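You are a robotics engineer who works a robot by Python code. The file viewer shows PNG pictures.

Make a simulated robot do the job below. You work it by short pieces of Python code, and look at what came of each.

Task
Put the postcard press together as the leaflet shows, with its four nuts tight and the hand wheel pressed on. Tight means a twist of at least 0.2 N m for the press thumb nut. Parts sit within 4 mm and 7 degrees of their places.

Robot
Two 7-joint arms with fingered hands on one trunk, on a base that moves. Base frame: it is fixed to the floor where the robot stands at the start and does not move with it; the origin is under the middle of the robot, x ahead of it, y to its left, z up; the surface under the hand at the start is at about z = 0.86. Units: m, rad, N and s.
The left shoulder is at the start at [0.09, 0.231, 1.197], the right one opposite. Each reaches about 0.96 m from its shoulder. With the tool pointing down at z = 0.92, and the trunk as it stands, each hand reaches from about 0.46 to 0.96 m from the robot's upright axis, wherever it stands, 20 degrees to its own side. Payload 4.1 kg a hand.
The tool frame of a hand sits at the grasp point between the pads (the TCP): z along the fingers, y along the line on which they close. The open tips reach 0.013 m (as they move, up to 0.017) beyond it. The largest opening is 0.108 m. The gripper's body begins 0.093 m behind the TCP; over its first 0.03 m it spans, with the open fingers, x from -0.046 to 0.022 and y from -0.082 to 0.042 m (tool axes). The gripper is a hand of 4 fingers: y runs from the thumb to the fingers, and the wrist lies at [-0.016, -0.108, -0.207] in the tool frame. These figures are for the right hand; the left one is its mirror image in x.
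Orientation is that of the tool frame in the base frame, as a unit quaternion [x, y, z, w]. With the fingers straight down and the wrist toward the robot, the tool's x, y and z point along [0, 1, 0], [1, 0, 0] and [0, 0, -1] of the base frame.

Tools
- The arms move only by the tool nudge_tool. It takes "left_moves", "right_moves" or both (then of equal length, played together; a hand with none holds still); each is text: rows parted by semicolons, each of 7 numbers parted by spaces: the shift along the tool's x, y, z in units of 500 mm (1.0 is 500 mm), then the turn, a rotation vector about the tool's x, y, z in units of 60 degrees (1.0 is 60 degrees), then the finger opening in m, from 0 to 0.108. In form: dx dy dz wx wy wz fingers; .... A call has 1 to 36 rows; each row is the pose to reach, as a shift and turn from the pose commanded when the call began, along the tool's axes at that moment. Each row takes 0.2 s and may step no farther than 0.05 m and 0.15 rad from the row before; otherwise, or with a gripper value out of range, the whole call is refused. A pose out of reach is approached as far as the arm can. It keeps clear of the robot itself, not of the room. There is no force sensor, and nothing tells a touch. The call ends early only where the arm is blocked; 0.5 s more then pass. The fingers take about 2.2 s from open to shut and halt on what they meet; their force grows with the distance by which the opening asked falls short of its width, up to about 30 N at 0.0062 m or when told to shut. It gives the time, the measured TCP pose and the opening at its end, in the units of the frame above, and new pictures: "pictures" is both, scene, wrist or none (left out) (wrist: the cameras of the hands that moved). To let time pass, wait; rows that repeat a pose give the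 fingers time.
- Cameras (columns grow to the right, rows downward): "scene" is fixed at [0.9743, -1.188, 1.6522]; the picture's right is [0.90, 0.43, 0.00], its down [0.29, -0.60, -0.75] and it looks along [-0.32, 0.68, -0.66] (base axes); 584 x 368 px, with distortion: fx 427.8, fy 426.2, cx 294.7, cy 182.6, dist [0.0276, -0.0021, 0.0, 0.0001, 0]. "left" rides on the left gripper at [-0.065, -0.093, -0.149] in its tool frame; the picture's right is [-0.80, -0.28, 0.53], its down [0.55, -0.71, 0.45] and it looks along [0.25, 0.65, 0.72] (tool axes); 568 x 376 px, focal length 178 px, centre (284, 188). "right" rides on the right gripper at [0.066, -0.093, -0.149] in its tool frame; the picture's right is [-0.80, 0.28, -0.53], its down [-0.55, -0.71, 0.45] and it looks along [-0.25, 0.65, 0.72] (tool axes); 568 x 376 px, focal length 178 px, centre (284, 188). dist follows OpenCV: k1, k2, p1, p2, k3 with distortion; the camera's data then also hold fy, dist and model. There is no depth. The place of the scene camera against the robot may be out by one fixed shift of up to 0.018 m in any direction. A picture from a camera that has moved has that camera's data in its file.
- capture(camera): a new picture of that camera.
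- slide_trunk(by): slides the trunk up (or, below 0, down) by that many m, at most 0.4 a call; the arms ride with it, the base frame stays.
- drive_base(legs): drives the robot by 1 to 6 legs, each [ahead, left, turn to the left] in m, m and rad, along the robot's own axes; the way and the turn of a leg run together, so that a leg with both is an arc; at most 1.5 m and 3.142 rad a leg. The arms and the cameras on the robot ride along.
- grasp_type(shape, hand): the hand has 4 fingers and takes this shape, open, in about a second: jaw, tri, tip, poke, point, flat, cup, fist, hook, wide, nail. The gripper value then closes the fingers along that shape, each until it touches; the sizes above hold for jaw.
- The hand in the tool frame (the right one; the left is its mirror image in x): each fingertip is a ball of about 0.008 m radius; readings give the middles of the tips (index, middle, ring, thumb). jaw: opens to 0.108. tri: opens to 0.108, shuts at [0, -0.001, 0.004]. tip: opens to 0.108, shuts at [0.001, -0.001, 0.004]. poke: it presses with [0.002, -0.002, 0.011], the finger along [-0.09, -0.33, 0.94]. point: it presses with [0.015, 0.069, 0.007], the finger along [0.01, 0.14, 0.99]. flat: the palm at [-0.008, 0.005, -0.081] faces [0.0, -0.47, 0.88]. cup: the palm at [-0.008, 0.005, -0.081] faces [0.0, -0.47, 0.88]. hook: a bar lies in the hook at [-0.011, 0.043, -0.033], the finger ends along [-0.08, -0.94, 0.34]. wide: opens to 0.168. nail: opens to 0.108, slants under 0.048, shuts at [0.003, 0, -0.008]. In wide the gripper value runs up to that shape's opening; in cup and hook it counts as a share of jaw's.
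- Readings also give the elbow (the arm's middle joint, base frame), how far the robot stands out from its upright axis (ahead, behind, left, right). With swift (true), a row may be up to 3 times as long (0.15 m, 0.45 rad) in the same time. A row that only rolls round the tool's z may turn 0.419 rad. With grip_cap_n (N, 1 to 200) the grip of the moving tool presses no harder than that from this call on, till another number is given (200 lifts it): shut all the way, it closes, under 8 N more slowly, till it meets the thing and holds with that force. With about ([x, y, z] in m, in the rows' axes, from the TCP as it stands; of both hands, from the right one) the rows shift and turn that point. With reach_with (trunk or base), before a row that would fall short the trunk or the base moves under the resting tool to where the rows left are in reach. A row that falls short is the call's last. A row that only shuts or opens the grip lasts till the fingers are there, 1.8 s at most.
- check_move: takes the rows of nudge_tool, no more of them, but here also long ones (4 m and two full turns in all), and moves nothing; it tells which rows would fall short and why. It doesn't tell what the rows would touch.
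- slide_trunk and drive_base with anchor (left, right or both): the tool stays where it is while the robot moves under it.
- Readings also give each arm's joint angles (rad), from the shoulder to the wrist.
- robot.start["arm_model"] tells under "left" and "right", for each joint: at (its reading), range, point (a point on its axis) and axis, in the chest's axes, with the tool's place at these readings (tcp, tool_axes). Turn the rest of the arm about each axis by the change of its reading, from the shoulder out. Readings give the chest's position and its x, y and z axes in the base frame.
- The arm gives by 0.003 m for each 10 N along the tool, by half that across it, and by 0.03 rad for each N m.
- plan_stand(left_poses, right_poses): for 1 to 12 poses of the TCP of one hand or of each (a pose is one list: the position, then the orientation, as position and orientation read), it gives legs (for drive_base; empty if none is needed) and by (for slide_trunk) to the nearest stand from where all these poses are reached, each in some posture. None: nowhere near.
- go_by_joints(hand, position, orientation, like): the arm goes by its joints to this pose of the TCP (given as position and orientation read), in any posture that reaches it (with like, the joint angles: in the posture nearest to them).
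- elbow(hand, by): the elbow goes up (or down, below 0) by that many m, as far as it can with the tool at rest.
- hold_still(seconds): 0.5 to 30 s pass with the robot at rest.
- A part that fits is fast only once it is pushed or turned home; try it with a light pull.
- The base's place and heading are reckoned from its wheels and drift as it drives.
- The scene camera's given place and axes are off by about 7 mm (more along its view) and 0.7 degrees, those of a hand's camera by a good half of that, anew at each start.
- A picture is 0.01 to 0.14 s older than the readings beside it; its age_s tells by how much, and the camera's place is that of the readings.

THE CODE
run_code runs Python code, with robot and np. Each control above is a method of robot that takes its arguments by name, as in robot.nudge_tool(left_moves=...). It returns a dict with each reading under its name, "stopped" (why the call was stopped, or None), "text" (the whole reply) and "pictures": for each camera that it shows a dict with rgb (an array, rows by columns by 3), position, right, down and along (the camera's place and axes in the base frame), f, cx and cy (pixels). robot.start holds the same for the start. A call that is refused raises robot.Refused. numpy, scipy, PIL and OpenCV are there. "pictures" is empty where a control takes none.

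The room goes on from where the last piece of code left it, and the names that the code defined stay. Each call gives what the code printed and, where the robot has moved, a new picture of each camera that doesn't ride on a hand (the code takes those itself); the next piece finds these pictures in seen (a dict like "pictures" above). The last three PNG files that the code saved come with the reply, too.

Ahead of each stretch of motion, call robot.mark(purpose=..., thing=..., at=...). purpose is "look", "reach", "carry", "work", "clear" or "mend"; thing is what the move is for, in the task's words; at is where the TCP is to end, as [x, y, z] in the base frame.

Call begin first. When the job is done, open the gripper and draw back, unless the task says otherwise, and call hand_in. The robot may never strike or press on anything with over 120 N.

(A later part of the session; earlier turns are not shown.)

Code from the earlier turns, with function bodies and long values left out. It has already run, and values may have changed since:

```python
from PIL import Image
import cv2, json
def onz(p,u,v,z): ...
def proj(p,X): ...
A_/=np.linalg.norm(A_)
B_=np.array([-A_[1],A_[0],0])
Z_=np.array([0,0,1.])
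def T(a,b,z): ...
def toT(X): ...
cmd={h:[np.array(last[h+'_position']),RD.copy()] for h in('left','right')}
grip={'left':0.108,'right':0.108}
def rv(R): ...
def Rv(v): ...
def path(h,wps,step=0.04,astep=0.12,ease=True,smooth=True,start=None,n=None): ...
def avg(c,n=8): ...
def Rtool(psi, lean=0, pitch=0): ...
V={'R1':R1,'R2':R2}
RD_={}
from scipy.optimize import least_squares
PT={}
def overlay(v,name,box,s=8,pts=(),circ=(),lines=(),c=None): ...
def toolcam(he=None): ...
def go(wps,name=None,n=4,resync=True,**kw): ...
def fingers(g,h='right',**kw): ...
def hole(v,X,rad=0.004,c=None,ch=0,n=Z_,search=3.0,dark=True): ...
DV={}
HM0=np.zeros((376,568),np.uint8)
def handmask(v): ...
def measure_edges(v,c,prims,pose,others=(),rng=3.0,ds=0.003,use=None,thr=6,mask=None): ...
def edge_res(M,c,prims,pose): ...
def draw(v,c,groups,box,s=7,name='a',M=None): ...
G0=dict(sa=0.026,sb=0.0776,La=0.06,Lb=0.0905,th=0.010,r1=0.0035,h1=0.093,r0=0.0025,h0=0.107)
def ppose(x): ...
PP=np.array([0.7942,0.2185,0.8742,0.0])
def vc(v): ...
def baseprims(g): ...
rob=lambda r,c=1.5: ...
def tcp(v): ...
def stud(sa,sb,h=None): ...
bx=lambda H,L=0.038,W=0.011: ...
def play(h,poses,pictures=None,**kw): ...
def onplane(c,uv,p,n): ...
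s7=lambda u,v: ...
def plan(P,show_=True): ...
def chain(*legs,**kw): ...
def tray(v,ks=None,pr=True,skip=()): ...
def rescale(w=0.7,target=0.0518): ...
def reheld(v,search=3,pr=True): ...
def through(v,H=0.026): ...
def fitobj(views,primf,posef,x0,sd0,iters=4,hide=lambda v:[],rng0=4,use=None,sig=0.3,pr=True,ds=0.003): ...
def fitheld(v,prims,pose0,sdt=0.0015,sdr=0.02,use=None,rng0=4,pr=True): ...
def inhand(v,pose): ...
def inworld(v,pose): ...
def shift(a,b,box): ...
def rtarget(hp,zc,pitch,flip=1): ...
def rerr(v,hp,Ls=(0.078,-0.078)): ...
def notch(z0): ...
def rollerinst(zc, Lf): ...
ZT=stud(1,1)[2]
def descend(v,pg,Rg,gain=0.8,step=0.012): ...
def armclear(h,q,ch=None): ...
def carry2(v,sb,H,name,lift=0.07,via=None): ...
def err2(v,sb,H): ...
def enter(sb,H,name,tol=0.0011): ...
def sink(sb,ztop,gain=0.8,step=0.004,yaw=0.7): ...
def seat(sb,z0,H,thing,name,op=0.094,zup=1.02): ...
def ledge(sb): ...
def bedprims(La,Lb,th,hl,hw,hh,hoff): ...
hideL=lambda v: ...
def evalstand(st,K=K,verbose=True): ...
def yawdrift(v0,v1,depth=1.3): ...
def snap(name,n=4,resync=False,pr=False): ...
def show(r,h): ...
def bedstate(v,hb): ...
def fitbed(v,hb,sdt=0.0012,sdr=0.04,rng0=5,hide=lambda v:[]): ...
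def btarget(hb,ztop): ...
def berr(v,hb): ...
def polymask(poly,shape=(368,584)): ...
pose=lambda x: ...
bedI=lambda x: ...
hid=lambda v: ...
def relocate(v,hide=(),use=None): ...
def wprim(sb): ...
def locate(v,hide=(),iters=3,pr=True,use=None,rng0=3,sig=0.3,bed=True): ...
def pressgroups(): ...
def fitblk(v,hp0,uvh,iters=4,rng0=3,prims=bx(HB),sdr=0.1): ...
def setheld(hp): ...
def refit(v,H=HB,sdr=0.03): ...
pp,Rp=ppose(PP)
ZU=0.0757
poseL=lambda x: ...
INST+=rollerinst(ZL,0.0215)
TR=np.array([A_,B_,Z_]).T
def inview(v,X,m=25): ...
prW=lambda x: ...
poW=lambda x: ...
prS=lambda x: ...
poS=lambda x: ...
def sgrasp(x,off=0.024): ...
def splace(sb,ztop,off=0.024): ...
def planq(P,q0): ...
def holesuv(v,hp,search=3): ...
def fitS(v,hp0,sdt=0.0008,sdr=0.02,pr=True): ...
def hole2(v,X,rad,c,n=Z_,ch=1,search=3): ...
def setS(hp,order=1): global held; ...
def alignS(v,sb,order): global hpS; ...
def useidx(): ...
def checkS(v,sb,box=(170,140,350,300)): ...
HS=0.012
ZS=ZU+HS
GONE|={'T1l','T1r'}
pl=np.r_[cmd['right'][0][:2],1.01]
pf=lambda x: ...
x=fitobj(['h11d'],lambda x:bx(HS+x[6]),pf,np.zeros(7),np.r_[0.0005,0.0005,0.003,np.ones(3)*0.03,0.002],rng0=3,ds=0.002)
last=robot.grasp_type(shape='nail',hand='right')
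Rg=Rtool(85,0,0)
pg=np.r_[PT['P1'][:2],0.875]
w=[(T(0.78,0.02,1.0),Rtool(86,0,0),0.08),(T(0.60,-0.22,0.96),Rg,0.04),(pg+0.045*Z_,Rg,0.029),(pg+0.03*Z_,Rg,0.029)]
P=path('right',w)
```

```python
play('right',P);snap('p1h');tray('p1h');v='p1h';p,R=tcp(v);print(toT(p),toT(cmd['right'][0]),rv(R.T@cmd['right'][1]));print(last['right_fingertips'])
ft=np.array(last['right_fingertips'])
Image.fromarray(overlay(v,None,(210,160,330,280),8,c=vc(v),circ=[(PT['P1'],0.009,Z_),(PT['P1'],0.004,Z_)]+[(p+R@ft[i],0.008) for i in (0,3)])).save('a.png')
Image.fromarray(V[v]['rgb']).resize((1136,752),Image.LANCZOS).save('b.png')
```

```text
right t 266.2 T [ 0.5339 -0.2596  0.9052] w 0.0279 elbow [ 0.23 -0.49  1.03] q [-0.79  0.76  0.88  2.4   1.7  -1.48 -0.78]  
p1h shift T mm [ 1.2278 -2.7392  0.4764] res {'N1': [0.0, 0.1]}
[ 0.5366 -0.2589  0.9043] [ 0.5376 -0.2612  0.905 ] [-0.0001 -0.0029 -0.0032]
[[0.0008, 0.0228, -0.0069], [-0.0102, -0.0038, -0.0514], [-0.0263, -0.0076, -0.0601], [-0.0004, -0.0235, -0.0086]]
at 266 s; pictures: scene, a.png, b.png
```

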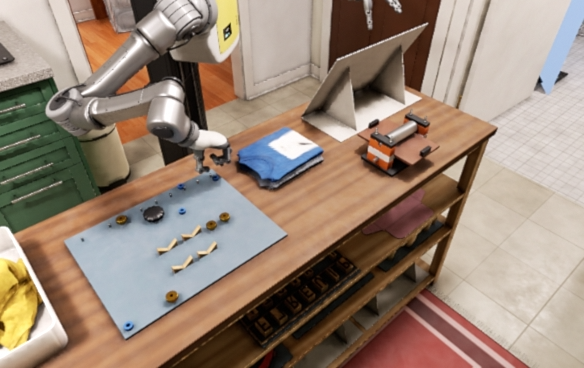

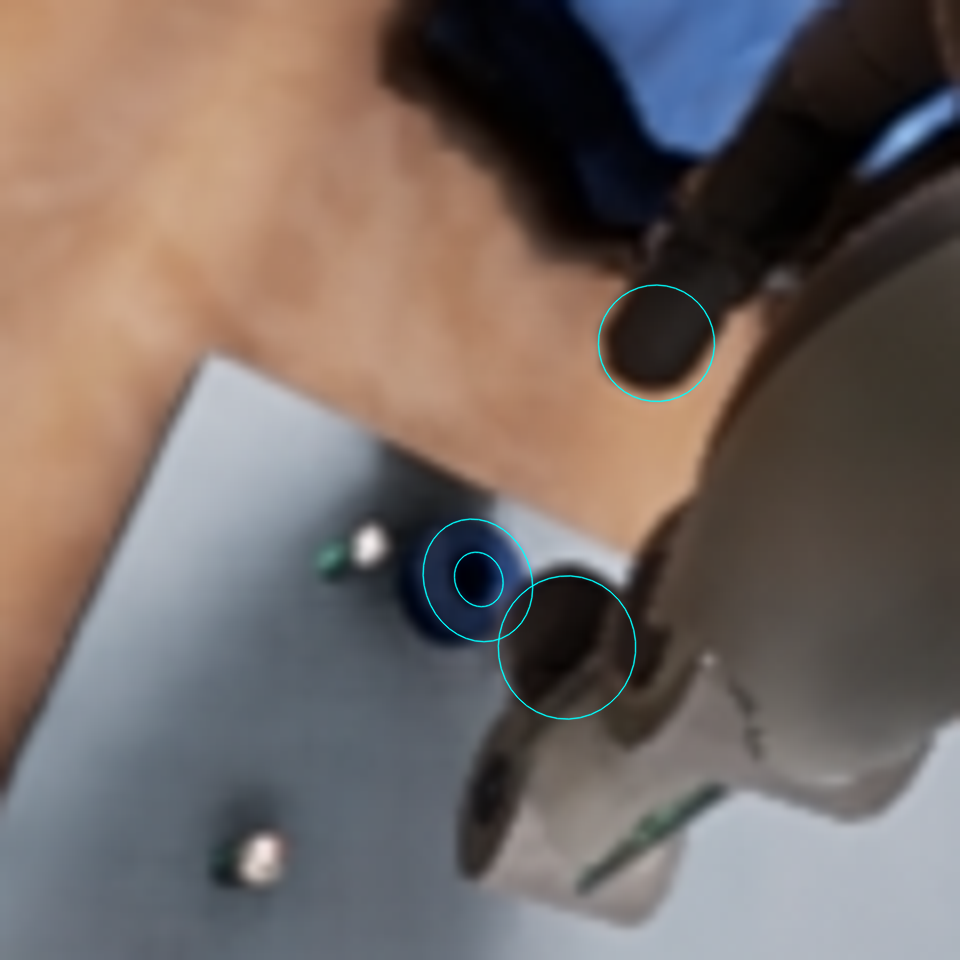

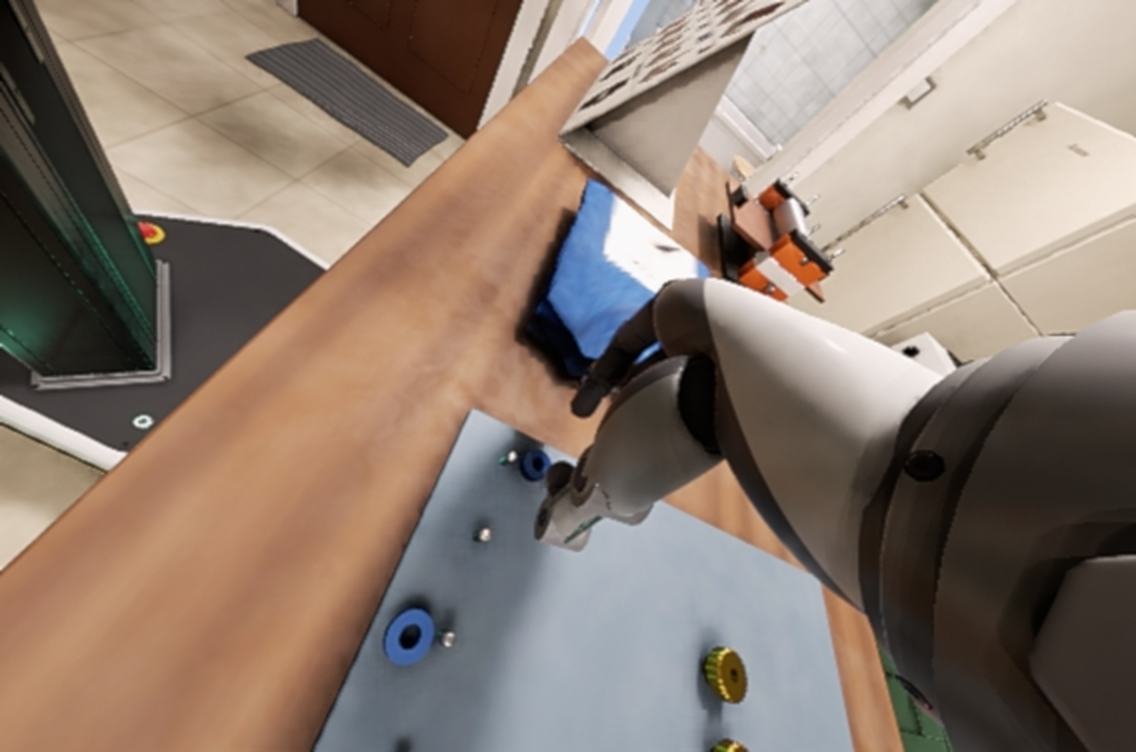

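```python
prP=lambda r=0.009,h=0.0076:[('cyl',[0,0,-h/2],2,r,h/2,(-1,1))]
for k in ('P1','P2','P3'):
    vs=[v for v in V if (v[0] in 'gp' and v in DV) and inview(v,PT[k],15) and np.linalg.norm(vc(v)['position']-PT[k])<0.3]
    x=fitobj(vs,lambda x:prP(x[3],x[4]),lambda x:(T(*x[:3]),TR),np.r_[toT(PT[k]),0.009,0.0076],np.array([0.002,0.002,0.002,0.001,0.002]),pr=False,ds=0.002);print(k,len(vs),x,toT(PT[k]))
```

```text
P1 8 [ 0.5377 -0.2613  0.8732  0.009   0.0001] [ 0.5376 -0.2612  0.8734]
P2 11 [ 0.506  -0.3519  0.8725  0.0089  0.0073] [ 0.5059 -0.352   0.8733]
P3 15 [ 0.594  -0.398   0.8729  0.0088  0.0071] [ 0.5939 -0.3978  0.8733]
at 266 s; pictures: none, as the robot has not moved
```

```python
HP=0.0072;ZP=0.8729
prP=[('cyl',[0,0,-HP/2],2,0.009,HP/2,(-1,1)),('cyl',[0,0,0.0001],2,0.004,0.00005,(1,))]
_hm0=handmask
def handmask(v):
    if v in RD_ and RD_[v][0]['right_shape'] in('nail','tip'):
        m=HM0.copy();tc=toolcam();tips=np.array(RD_[v][0]['right_fingertips']);I=lambda u:tuple(int(round(t)) for t in u)
        u0=proj(tc,tips[0]);u3=proj(tc,tips[3])
        cv2.circle(m,I(u0),7,1,-1);cv2.line(m,I(u0+[4,-6]),(320,165),1,16)
        cv2.circle(m,I(u3+[0,-1]),9,1,-1);cv2.fillPoly(m,[np.array([u3+[-8,3],u3+[-16,22],u3+[-14,34],(325,285),(320,230),u3+[6,-4]]).astype(np.int32)],1)
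        return m
    return _hm0(v)
def fitround(v,X0,prims,R=None,sd=(0.002,0.002,0.0002),rng0=3,thr=3,pr=True):
    R=TR if R is None else R;c=vc(v);x=np.zeros(3);pf=lambda x:(X0+R@x,R)
    for it in range(4):
        M=measure_edges(v,c,prims,pf(x),rng=rng0 if it<2 else 1.5,ds=0.0015,thr=thr)
        M=[(i,S,u,n,np.maximum(w,0.6)) for i,S,u,n,w in M]
        s=least_squares(lambda x:np.r_[rob(edge_res(M,c,prims,pf(x))/0.3)*0.4,x/np.array(sd)],x,x_scale=1e-3);x=s.x
    e=edge_res(M,c,prims,pf(x))
    if pr: print(' moved mm',(x*1000).round(2),len(e),np.median(np.abs(e)).round(2))
    return pf(x)[0]
def zoom(v,groups,box=(235,180,315,270),s=10,name='a',gain=1.0):
    im=draw(v,vc(v),groups,box,s,None)
    if gain!=1: im=(255*(im/255.)**(1/gain)).astype(np.uint8)
    if name: Image.fromarray(im).save(name+'.png')
    return im
X=fitround('p1h',np.r_[PT['P1'][:2],ZP],prP);zoom('p1h',[(prP,(X,TR),(0,255,255))],gain=1.6)
def nailgrasp(X,psi,ft,ztip=0.8712,pitch=-2):
    Rg=Rtool(psi,0,pitch);mid=(ft[0]+ft[3])/2
    return np.r_[X[:2],ztip]-Rg@mid,Rg
pg,Rg=nailgrasp(X,85,ft);print(toT(pg))
```

```text
moved mm [-0.9   0.23 -0.03] 96 0.22
[ 0.537  -0.2604  0.8635]
at 266 s; pictures: a.png
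```

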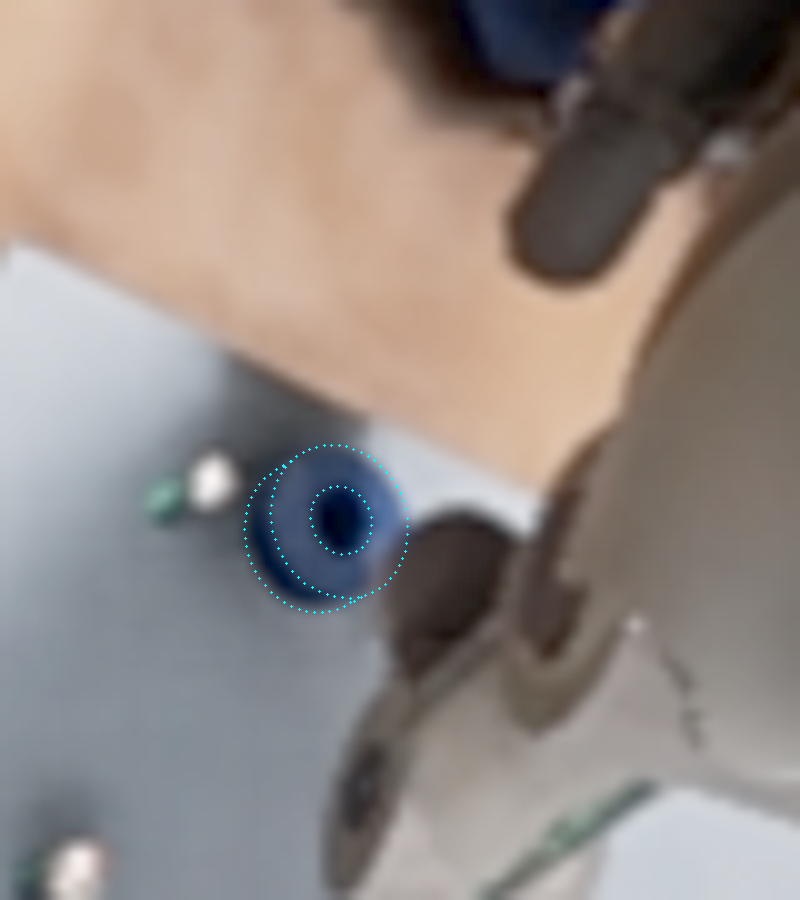

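```python
X1=X
descend('p1h',pg,Rg,gain=0.9,step=0.013);snap('p1a');v='p1a'
tray(v,skip=('P1',));p,R=tcp(v);ft=np.array(last['right_fingertips']);print(ft,'tips z',(p+ft@R.T)[:,2].round(4),toT(p),toT(pg))
X=fitround(v,X1,prP,rng0=4);print('in tool',R.T@(X-p)*1000);zoom(v,[(prP,(X,TR),(0,255,255))],gain=1.6);0
```

```text
right t 267.6 T [ 0.5349 -0.2617  0.8672] w 0.0298 elbow [ 0.22 -0.48  1.02] q [-0.77  0.7   0.79  2.35  1.63 -1.44 -0.87]  
p1a shift T mm [ 0.0767 -2.0476 -0.5763] res {'N1': [-0.1, 0.1]}
[[ 0.0008  0.0228 -0.0069]
 [-0.0102 -0.0038 -0.0514]
 [-0.0263 -0.0076 -0.0601]
 [ 0.0002 -0.0237 -0.0104]] tips z [0.8743 0.918  0.9266 0.8764] [ 0.5355 -0.2604  0.8667] [ 0.537  -0.2604  0.8635]
 moved mm [-0.58  0.7  -0.  ] 78 0.1
in tool [-0.67    0.3477 -6.1235]
at 268 s; pictures: scene, a.png
```

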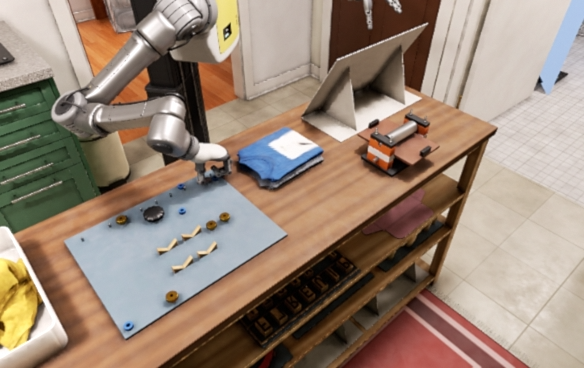

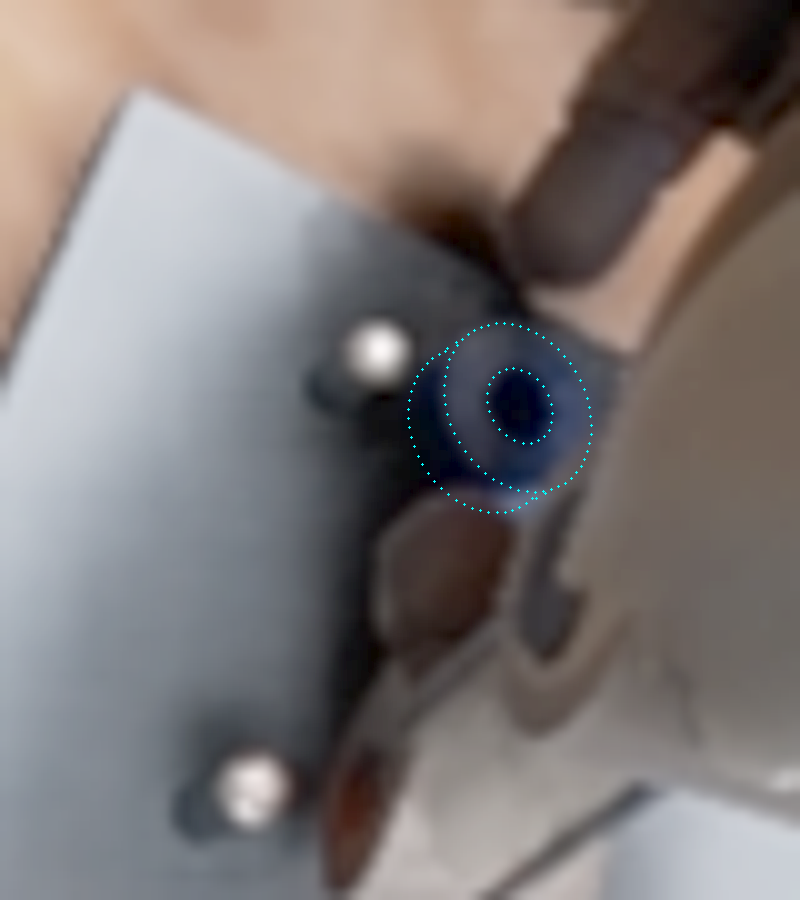

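```python
X1=X
fingers(0.0,grip_cap_n=5);snap('p1b');v='p1b';tray(v,skip=('P1',));p,R=tcp(v);ft=np.array(last['right_fingertips']);print('tips z',(p+ft@R.T)[:,2].round(4),toT(p))
X=fitround(v,X1,prP,rng0=4);print('in tool',R.T@(X-p)*1000)
Image.fromarray(np.hstack([zoom(v,[(prP,(X,TR),(0,255,255))],gain=1.6,name=None,s=8),zoom(v,[],gain=1.6,name=None,s=8)])).save('a.png')
```

```text
right t 268.5 T [ 0.5346 -0.2617  0.8669] w 0.0257 elbow [ 0.22 -0.48  1.02] q [-0.77  0.7   0.79  2.35  1.64 -1.44 -0.87]  
[[0.0006, 0.0227, -0.0079], [-0.0102, -0.0038, -0.0514], [-0.0263, -0.0076, -0.0601], [0.0005, -0.0182, -0.0095]]
p1b shift T mm [ 0.256  -2.2671 -0.4771] res {'N1': [-0.1, 0.1]}
tips z [0.8745 0.9171 0.9257 0.8748] [ 0.5352 -0.2605  0.8659]
 moved mm [-0.14 -0.33 -0.  ] 58 0.08
in tool [-0.8375  0.2483 -7.0054]
at 269 s; pictures: scene, a.png
```

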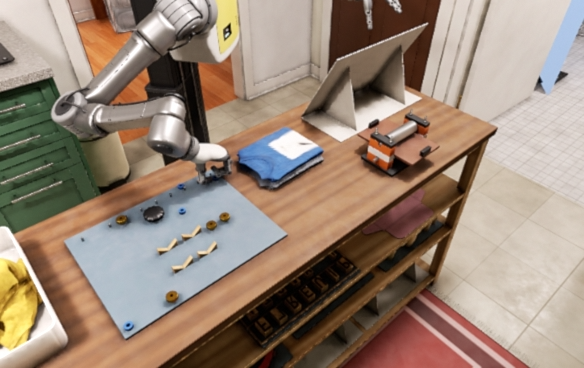

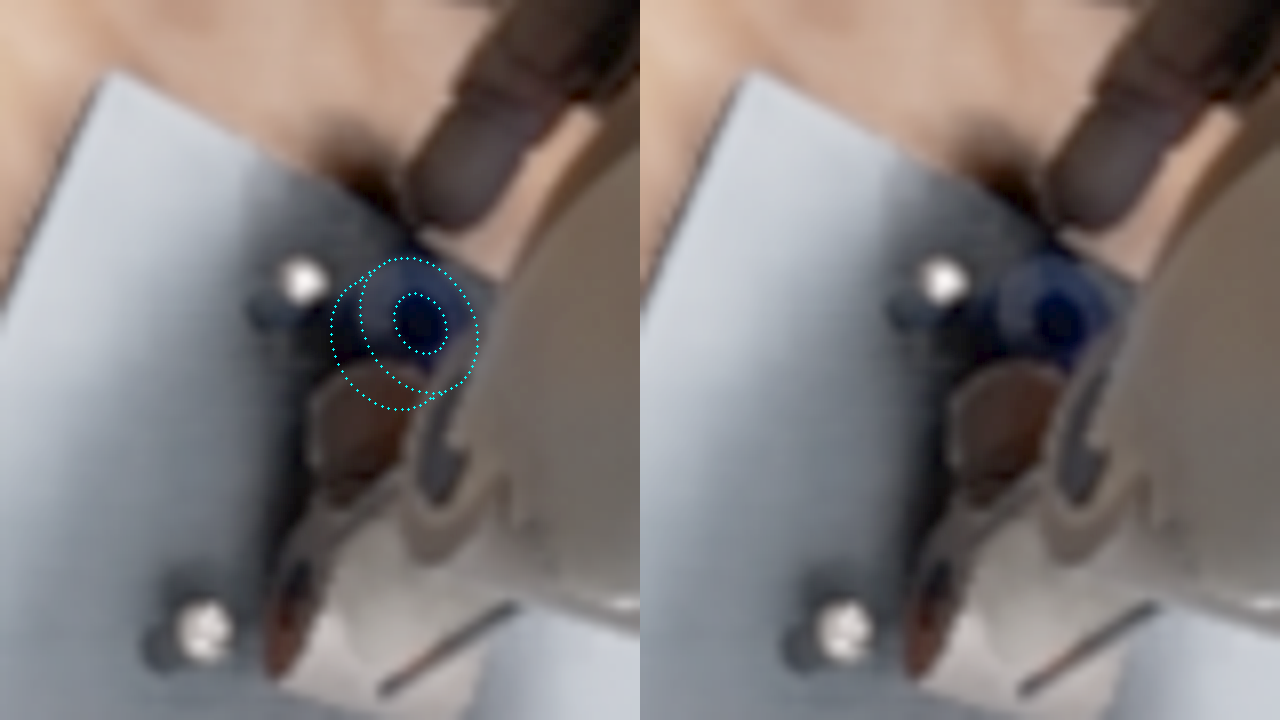

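```python
p0,R0_=cmd['right'];R1=R0_@Rv([np.radians(-2.5),0,0]);p1=p0+R0_@ft[3]-R1@ft[3]+0.001*Z_
play('right',[(p1,R1,0.0)]*4);print(last['right_fingertips'])
snap('p1c');v='p1c';tray(v,skip=('P1',));p,R=tcp(v);ft=np.array(last['right_fingertips']);print('tips z',(p+ft@R.T)[:,2].round(4),toT(p))
X=fitround(v,X,prP,rng0=4);print('in tool',R.T@(X-p)*1000)
Image.fromarray(np.hstack([zoom(v,[(prP,(X,TR),(0,255,255))],gain=1.6,name=None,s=8),zoom(v,[],gain=1.6,name=None,s=8)])).save('a.png')
```

```text
right t 269.8 T [ 0.535  -0.2618  0.8671] w 0.017 elbow [ 0.21 -0.47  1.01] q [-0.77  0.69  0.81  2.32  1.68 -1.44 -0.91]  
[[0.0015, 0.0202, -0.0081], [-0.0098, -0.0045, -0.0515], [-0.0268, -0.0079, -0.061], [0.0013, -0.0107, -0.0092]]
p1c shift T mm [ 0.2875 -2.1991 -0.5061] res {'N1': [-0.0, 0.1]}
tips z [0.8753 0.9166 0.9259 0.8739] [ 0.5362 -0.2607  0.8656]
 moved mm [-1.87  1.1  -0.  ] 41 0.26
in tool [ 2.151   1.5393 -7.1297]
at 270 s; pictures: scene, a.png
```

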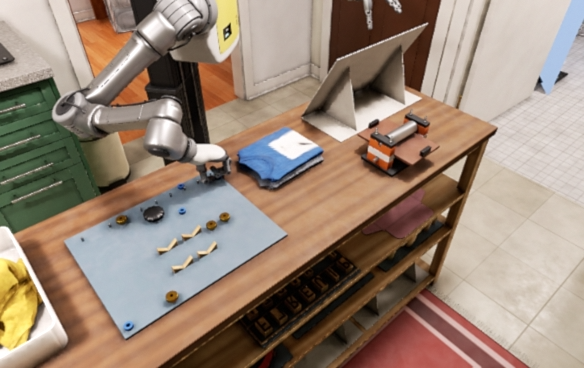

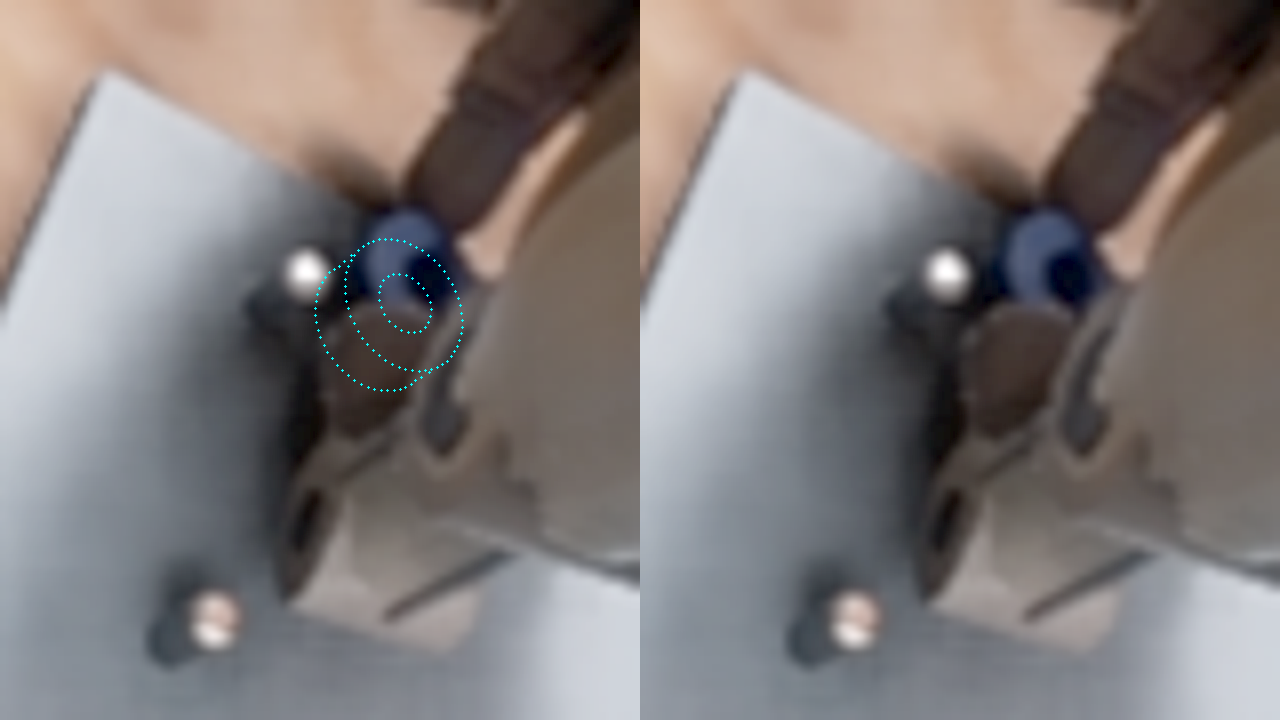

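```python
robot.mark(purpose='carry',thing='blue spacer',at=np.r_[stud(1,1)[:2],PP[2]+ZS].tolist())
p0,R0_=cmd['right']
play('right',[(p0+z*Z_,R0_,0.0) for z in (0.006,0.014,0.02)]);print(last['right_fingertips'])
snap('p1d');v='p1d'
def fitring(v,hp0,prims,sdt=(0.002,0.002,0.001),sdr=0.15,rng0=3,thr=3,pr=True):
    p,R=tcp(v);c=vc(v);x=np.zeros(5)
    hpf=lambda x:(hp0[0]+x[:3],hp0[1]@Rv([x[3],x[4],0]));pf=lambda x:(p+R@hpf(x)[0],R@hpf(x)[1])
    for it in range(5):
        M=measure_edges(v,c,prims,pf(x),rng=rng0 if it<2 else 1.5,ds=0.0015,thr=thr);M=[(i,S,u,n,np.maximum(w,0.6)) for i,S,u,n,w in M]
        s=least_squares(lambda x:np.r_[rob(edge_res(M,c,prims,pf(x))/0.3)*0.4,x[:3]/np.array(sdt),x[3:]/sdr],x,x_scale=1e-3);x=s.x
    e=edge_res(M,c,prims,pf(x))
    if pr: print(' in hand mm',(hpf(x)[0]*1000).round(2),'up',hpf(x)[1][:,2].round(3),'sd',(np.sqrt(np.diag(np.linalg.inv(s.jac.T@s.jac)))*1000).round(1),len(e),np.median(np.abs(e)).round(2))
    return hpf(x)
ft=np.array(last['right_fingertips']);mid=(ft[0]+ft[3])/2
hpP=fitring(v,(mid+[-0.002,0.0005,0.0],np.diag([1.,-1,-1])),prP)
Image.fromarray(np.hstack([zoom(v,[(prP,inworld(v,hpP),(0,255,255))],gain=1.6,name=None,s=14,box=(262,190,307,245)),zoom(v,[],gain=1.6,name=None,s=14,box=(262,190,307,245))])).save('a.png')
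V['S10']=avg('scene',6);Image.fromarray(overlay('S10',None,(190,150,240,190),16,c=vc('S10'))).save('b.png')
```

```text
right t 270.9 T [ 0.534  -0.2606  0.8867] w 0.0147 elbow [ 0.21 -0.48  1.02] q [-0.78  0.71  0.86  2.35  1.72 -1.45 -0.88]  
[[0.0015, 0.0202, -0.0081], [-0.008, -0.0024, -0.0576], [-0.0271, -0.0065, -0.0665], [0.0016, -0.0102, -0.0102]]
 in hand mm [ 0.82  4.2  -8.73] up [-0.001  0.133 -0.991] sd [ 0.4  0.7  0.9 64.3 46.4] 60 0.21
at 271 s; pictures: scene, a.png, b.png
```

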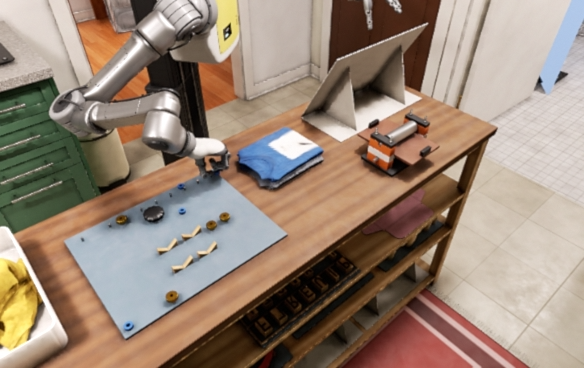

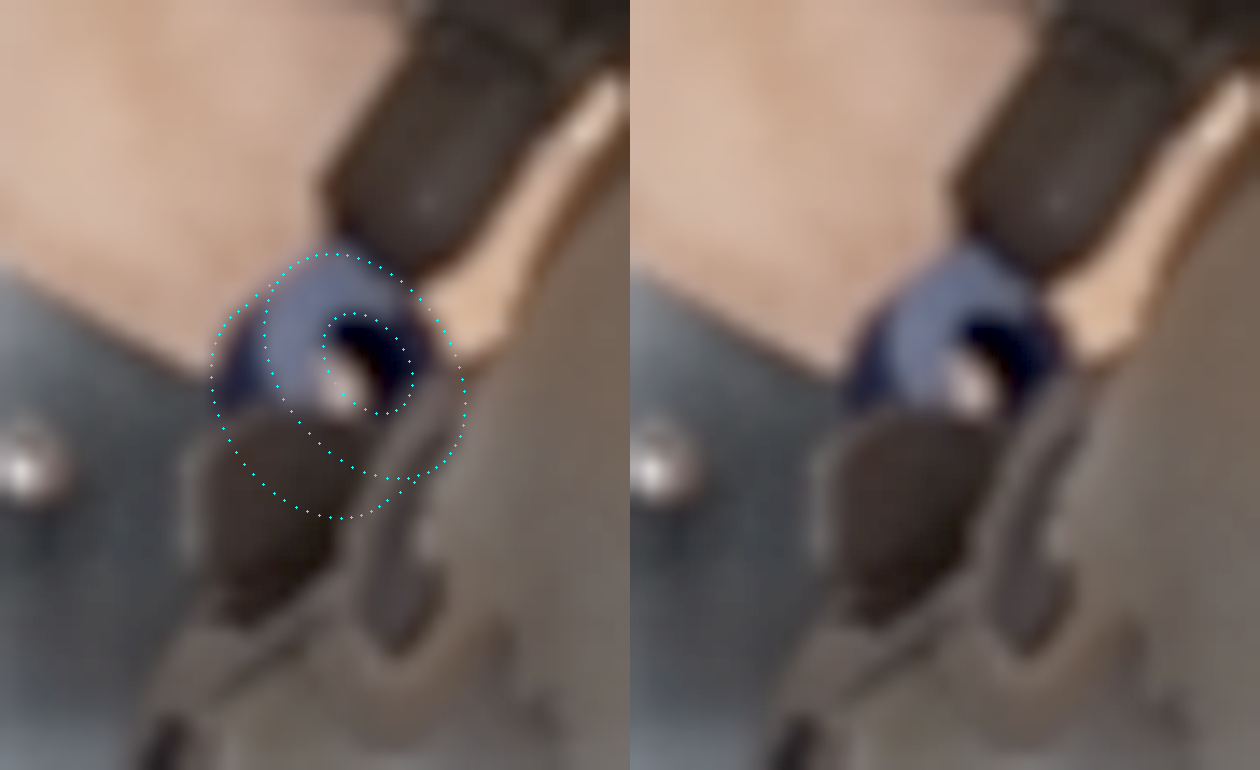

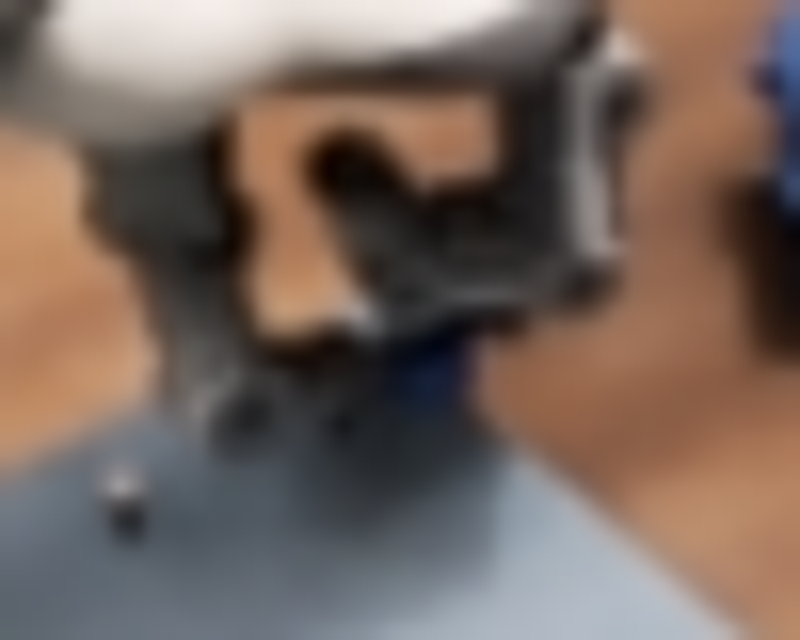

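```python
hpP=(np.array([0.0004,0.0048,-0.0078]),Rv([0.09,0,0])@np.diag([1.,-1,-1]));print(hpP[1][:,2]);GONE|={'P1'}
def rtgt(hp,sa,sb,ztop,psi):
    R=Rtool(psi,0,0);up=R@hp[1][:,2];R=Rv(np.cross(up,Z_))@R
    return np.r_[stud(sa,sb)[:2],ztop]-R@hp[0],R
pt,Rt=rtgt(hpP,1,1,ZT+HP+0.008,85);print(toT(pt),toT(Rt[:,2]))
p0=cmd['right'][0]
w=[(p0+0.05*Z_+0.02*A_,),(T(0.70,-0.05,1.0),Rt),(T(0.79,0.12,1.015),Rt),(np.r_[pt[:2],1.012]-0.025*B_,Rt),(pt+0.008*Z_,Rt),(pt,Rt)]
P=path('right',w);Q=plan(P+path('right',[(pt-0.03*Z_,Rt)],start=(pt,Rt)))
play('right',P);snap('q1a');v='q1a';print(last['right_fingertips'])
DV[v]=T(0.001,-0.002,-0.0005);locate(v,use=useidx())
def rcheck(v,hp,prims,H,sa,sb,box=(250,180,320,260),s=11,gain=1.3):
    cmd['right']=list(tcp(v));c,Rr=inworld(v,hp);e=Rp.T@(c-H*Rr[:,2]-stud(sa,sb))
    print(' bottom-tip mm',(e*1000).round(2),'up',(Rp.T@Rr[:,2]).round(3))
    Image.fromarray(np.hstack([zoom(v,[(baseprims(G0)+INST,ppose(PP),(0,255,0)),(prims,(c,Rr),(0,255,255))],gain=gain,name=None,s=s,box=box),zoom(v,[],gain=gain,name=None,s=s,box=box)])).save('a.png')
    return e
h=fitring(v,hpP,prP,sdt=(0.001,0.001,0.0003),sdr=0.05)
rcheck(v,hpP,prP,HP,1,1)
```

```text
[ 0.      0.0899 -0.996 ]
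[0.8173 0.2936 0.9878] [ 0.0078  0.0894 -0.996 ]
rows 21 err 0.0 end q [ 0.91  0.73 -0.51  1.37  1.25 -1.19 -0.3 ] min margin [0.39 1.13 1.62 0.19 1.04 0.53 2.15] j6 -1.48 -1.19 j2max 1.24 elbow end [ 0.62 -0.1   1.08] min elbow z 1.028 leaf 0.115
right t 275.9 T [0.8202 0.2906 0.9887] w 0.0 elbow [ 0.62 -0.11  1.09] q [ 0.94  0.75 -0.48  1.43  1.24 -1.25 -0.24]  
[[0.0037, 0.007, -0.008], [-0.0085, -0.0033, -0.0616], [-0.0271, -0.0061, -0.0691], [0.0026, -0.0046, -0.0095]]
q1a shift [ 1.17 -1.93 -2.45] sd [0.21 0.21 0.3 ] n 200 88 med 0.21 0.4
 in hand mm [-0.47  4.78 -7.83] up [ 0.01   0.09  -0.996] sd [ 0.7  0.9  0.3 49.5 48.8] 7 0.59
 bottom-tip mm [ 3.21 -0.11  6.49] up [-0.003  0.002  1.   ]
at 276 s; pictures: scene, a.png
```

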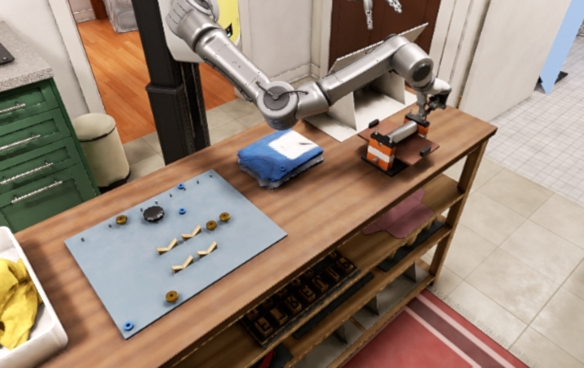

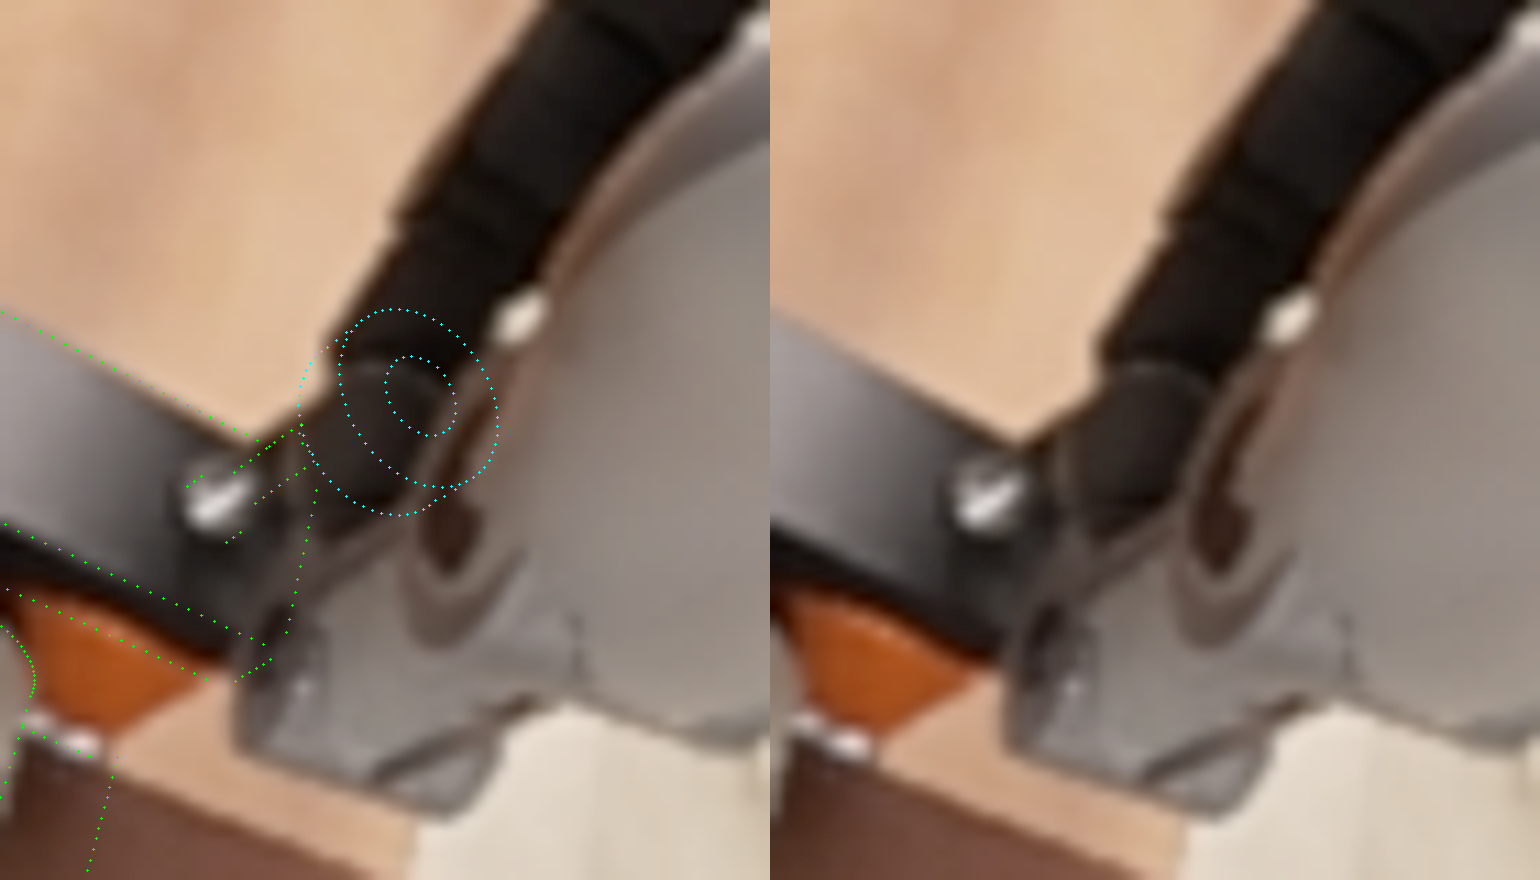

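```python
V['S11']=avg('scene',10)
a=V['S11']['rgb'].astype(float);b=V['S9']['rgb'].astype(float)
Image.fromarray(V['S11']['rgb']).crop((140,90,460,260)).resize((1600,850),Image.BICUBIC).save('a.png')
Image.fromarray(np.clip(np.abs(a-b)*3,0,255).astype(np.uint8)).resize((1168,736),Image.BICUBIC).save('b.png')
Image.fromarray(V['q1a']['rgb']).resize((1136,752),Image.LANCZOS).save('c.png')
```

```text
at 276 s; pictures: a.png, b.png, c.png
```

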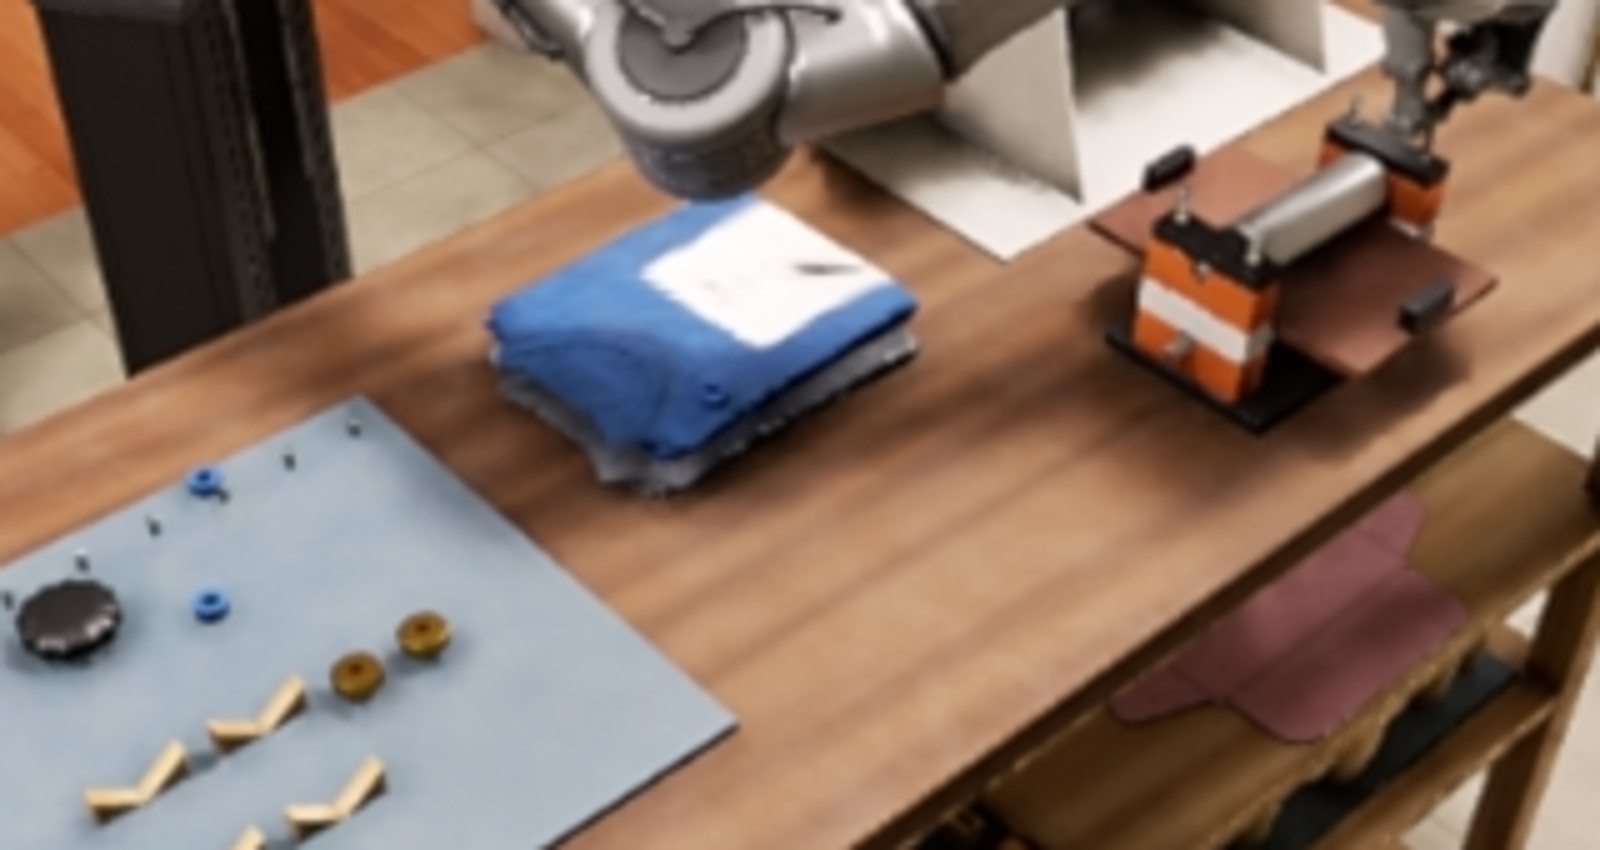

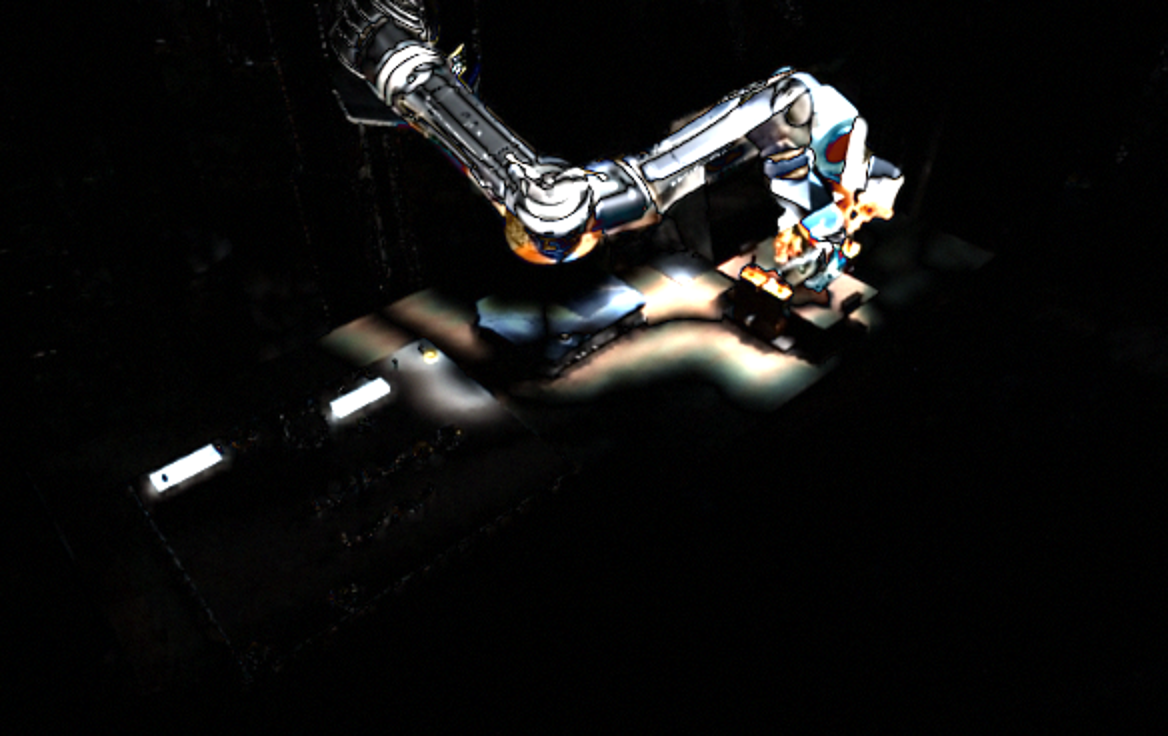

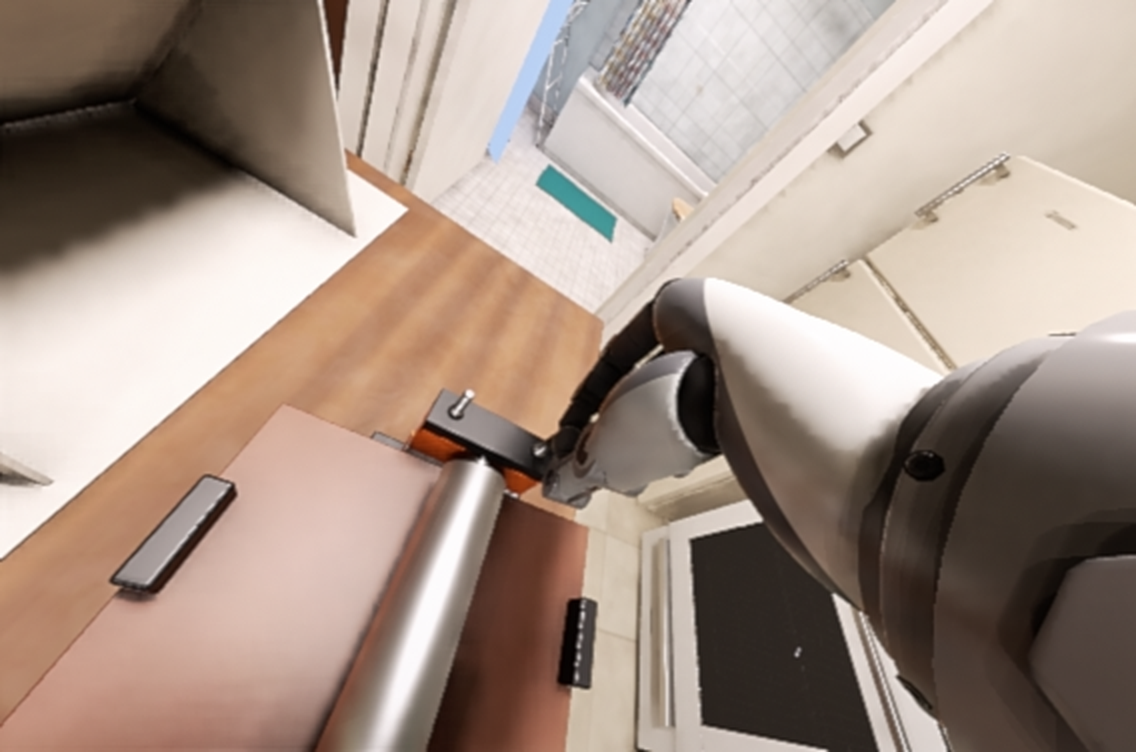

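```python
Image.fromarray(overlay('S11',None,(265,152,301,186),26,c=vc('S11'))).save('a.png')
for z in (0.89,0.90,0.91): print(z,toT(onz(vc('S11'),282.3,168.2,z)))
for k in ('P2','P3','P4','N1','N2'):
    u=hole(  'S11',PT[k],0.004,c=vc('S11'),ch=2 if k[0]=='P' else 0,search=2)[0];print(k,(u-proj(vc('S11'),PT[k])).round(2))
```

```text
0.89 [ 0.6467 -0.1044  0.89  ]
0.9 [ 0.6563 -0.1121  0.9   ]
0.91 [ 0.6659 -0.1198  0.91  ]
P2 [ 0.24 -0.35]
P3 [ 0.22 -0.22]
P4 [-0.33  0.68]
N1 [0.55 0.02]
N2 [0.5  0.02]
at 276 s; pictures: a.png
```

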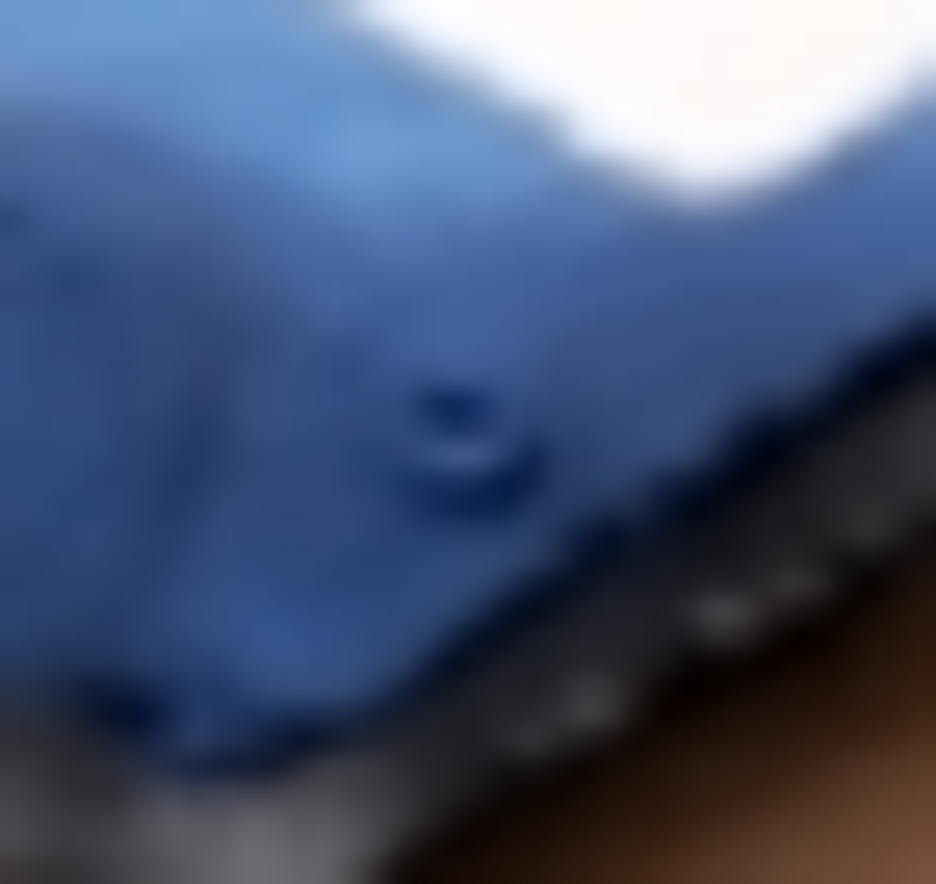

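```python
uS=np.array([282.0,167.3])-[0.3,-0.15]
X0=onz(vc('S11'),*uS,0.903);print(toT(X0))
Rg=Rtool(90,0,-2);ph=np.r_[X0[:2],0.93]
robot.mark(purpose='mend',thing='blue spacer',at=np.r_[X0[:2],0.895].tolist())
p0=cmd['right'][0]
w=[(p0+0.02*Z_-0.02*B_,),(T(0.78,0.10,1.012),Rg,0.028),(ph+0.035*Z_+0.015*B_,Rg,0.028),(ph,Rg,0.028)]
P=path('right',w);Q=plan(P);play('right',P,grip_cap_n=5);snap('p1i');v='p1i';print(last['right_fingertips'])
DV[v]=T(0.001,-0.002,-0.0005);locate(v,use=useidx())
Image.fromarray(overlay(v,None,(220,170,320,270),9,c=vc(v),circ=[(X0,0.009,Z_)])).save('a.png')
Image.fromarray(V[v]['rgb']).resize((1136,752),Image.LANCZOS).save('b.png')
```

```text
[ 0.6555 -0.1136  0.903 ]
rows 14 err 0.0 end q [-0.37  1.19  0.42  2.21  1.68 -1.22 -0.57] min margin [0.78 1.18 2.1  0.28 1.14 0.65 2.43] j6 -1.36 -1.22 j2max 1.29 elbow end [ 0.42 -0.46  1.09] min elbow z 1.087 leaf 0.115
right t 279.2 T [ 0.6544 -0.1172  0.9325] w 0.028 elbow [ 0.42 -0.46  1.07] q [-0.37  1.16  0.46  2.22  1.67 -1.27 -0.55]  
[[0.0024, 0.0218, -0.0074], [-0.0097, -0.0045, -0.0512], [-0.0268, -0.0082, -0.0601], [-0.0001, -0.0227, -0.0088]]
p1i shift [ 2.89 -0.62  0.32] sd [0.81 0.87 0.5 ] n 211 69 med 0.3 0.36
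at 279 s; pictures: scene, a.png, b.png
```

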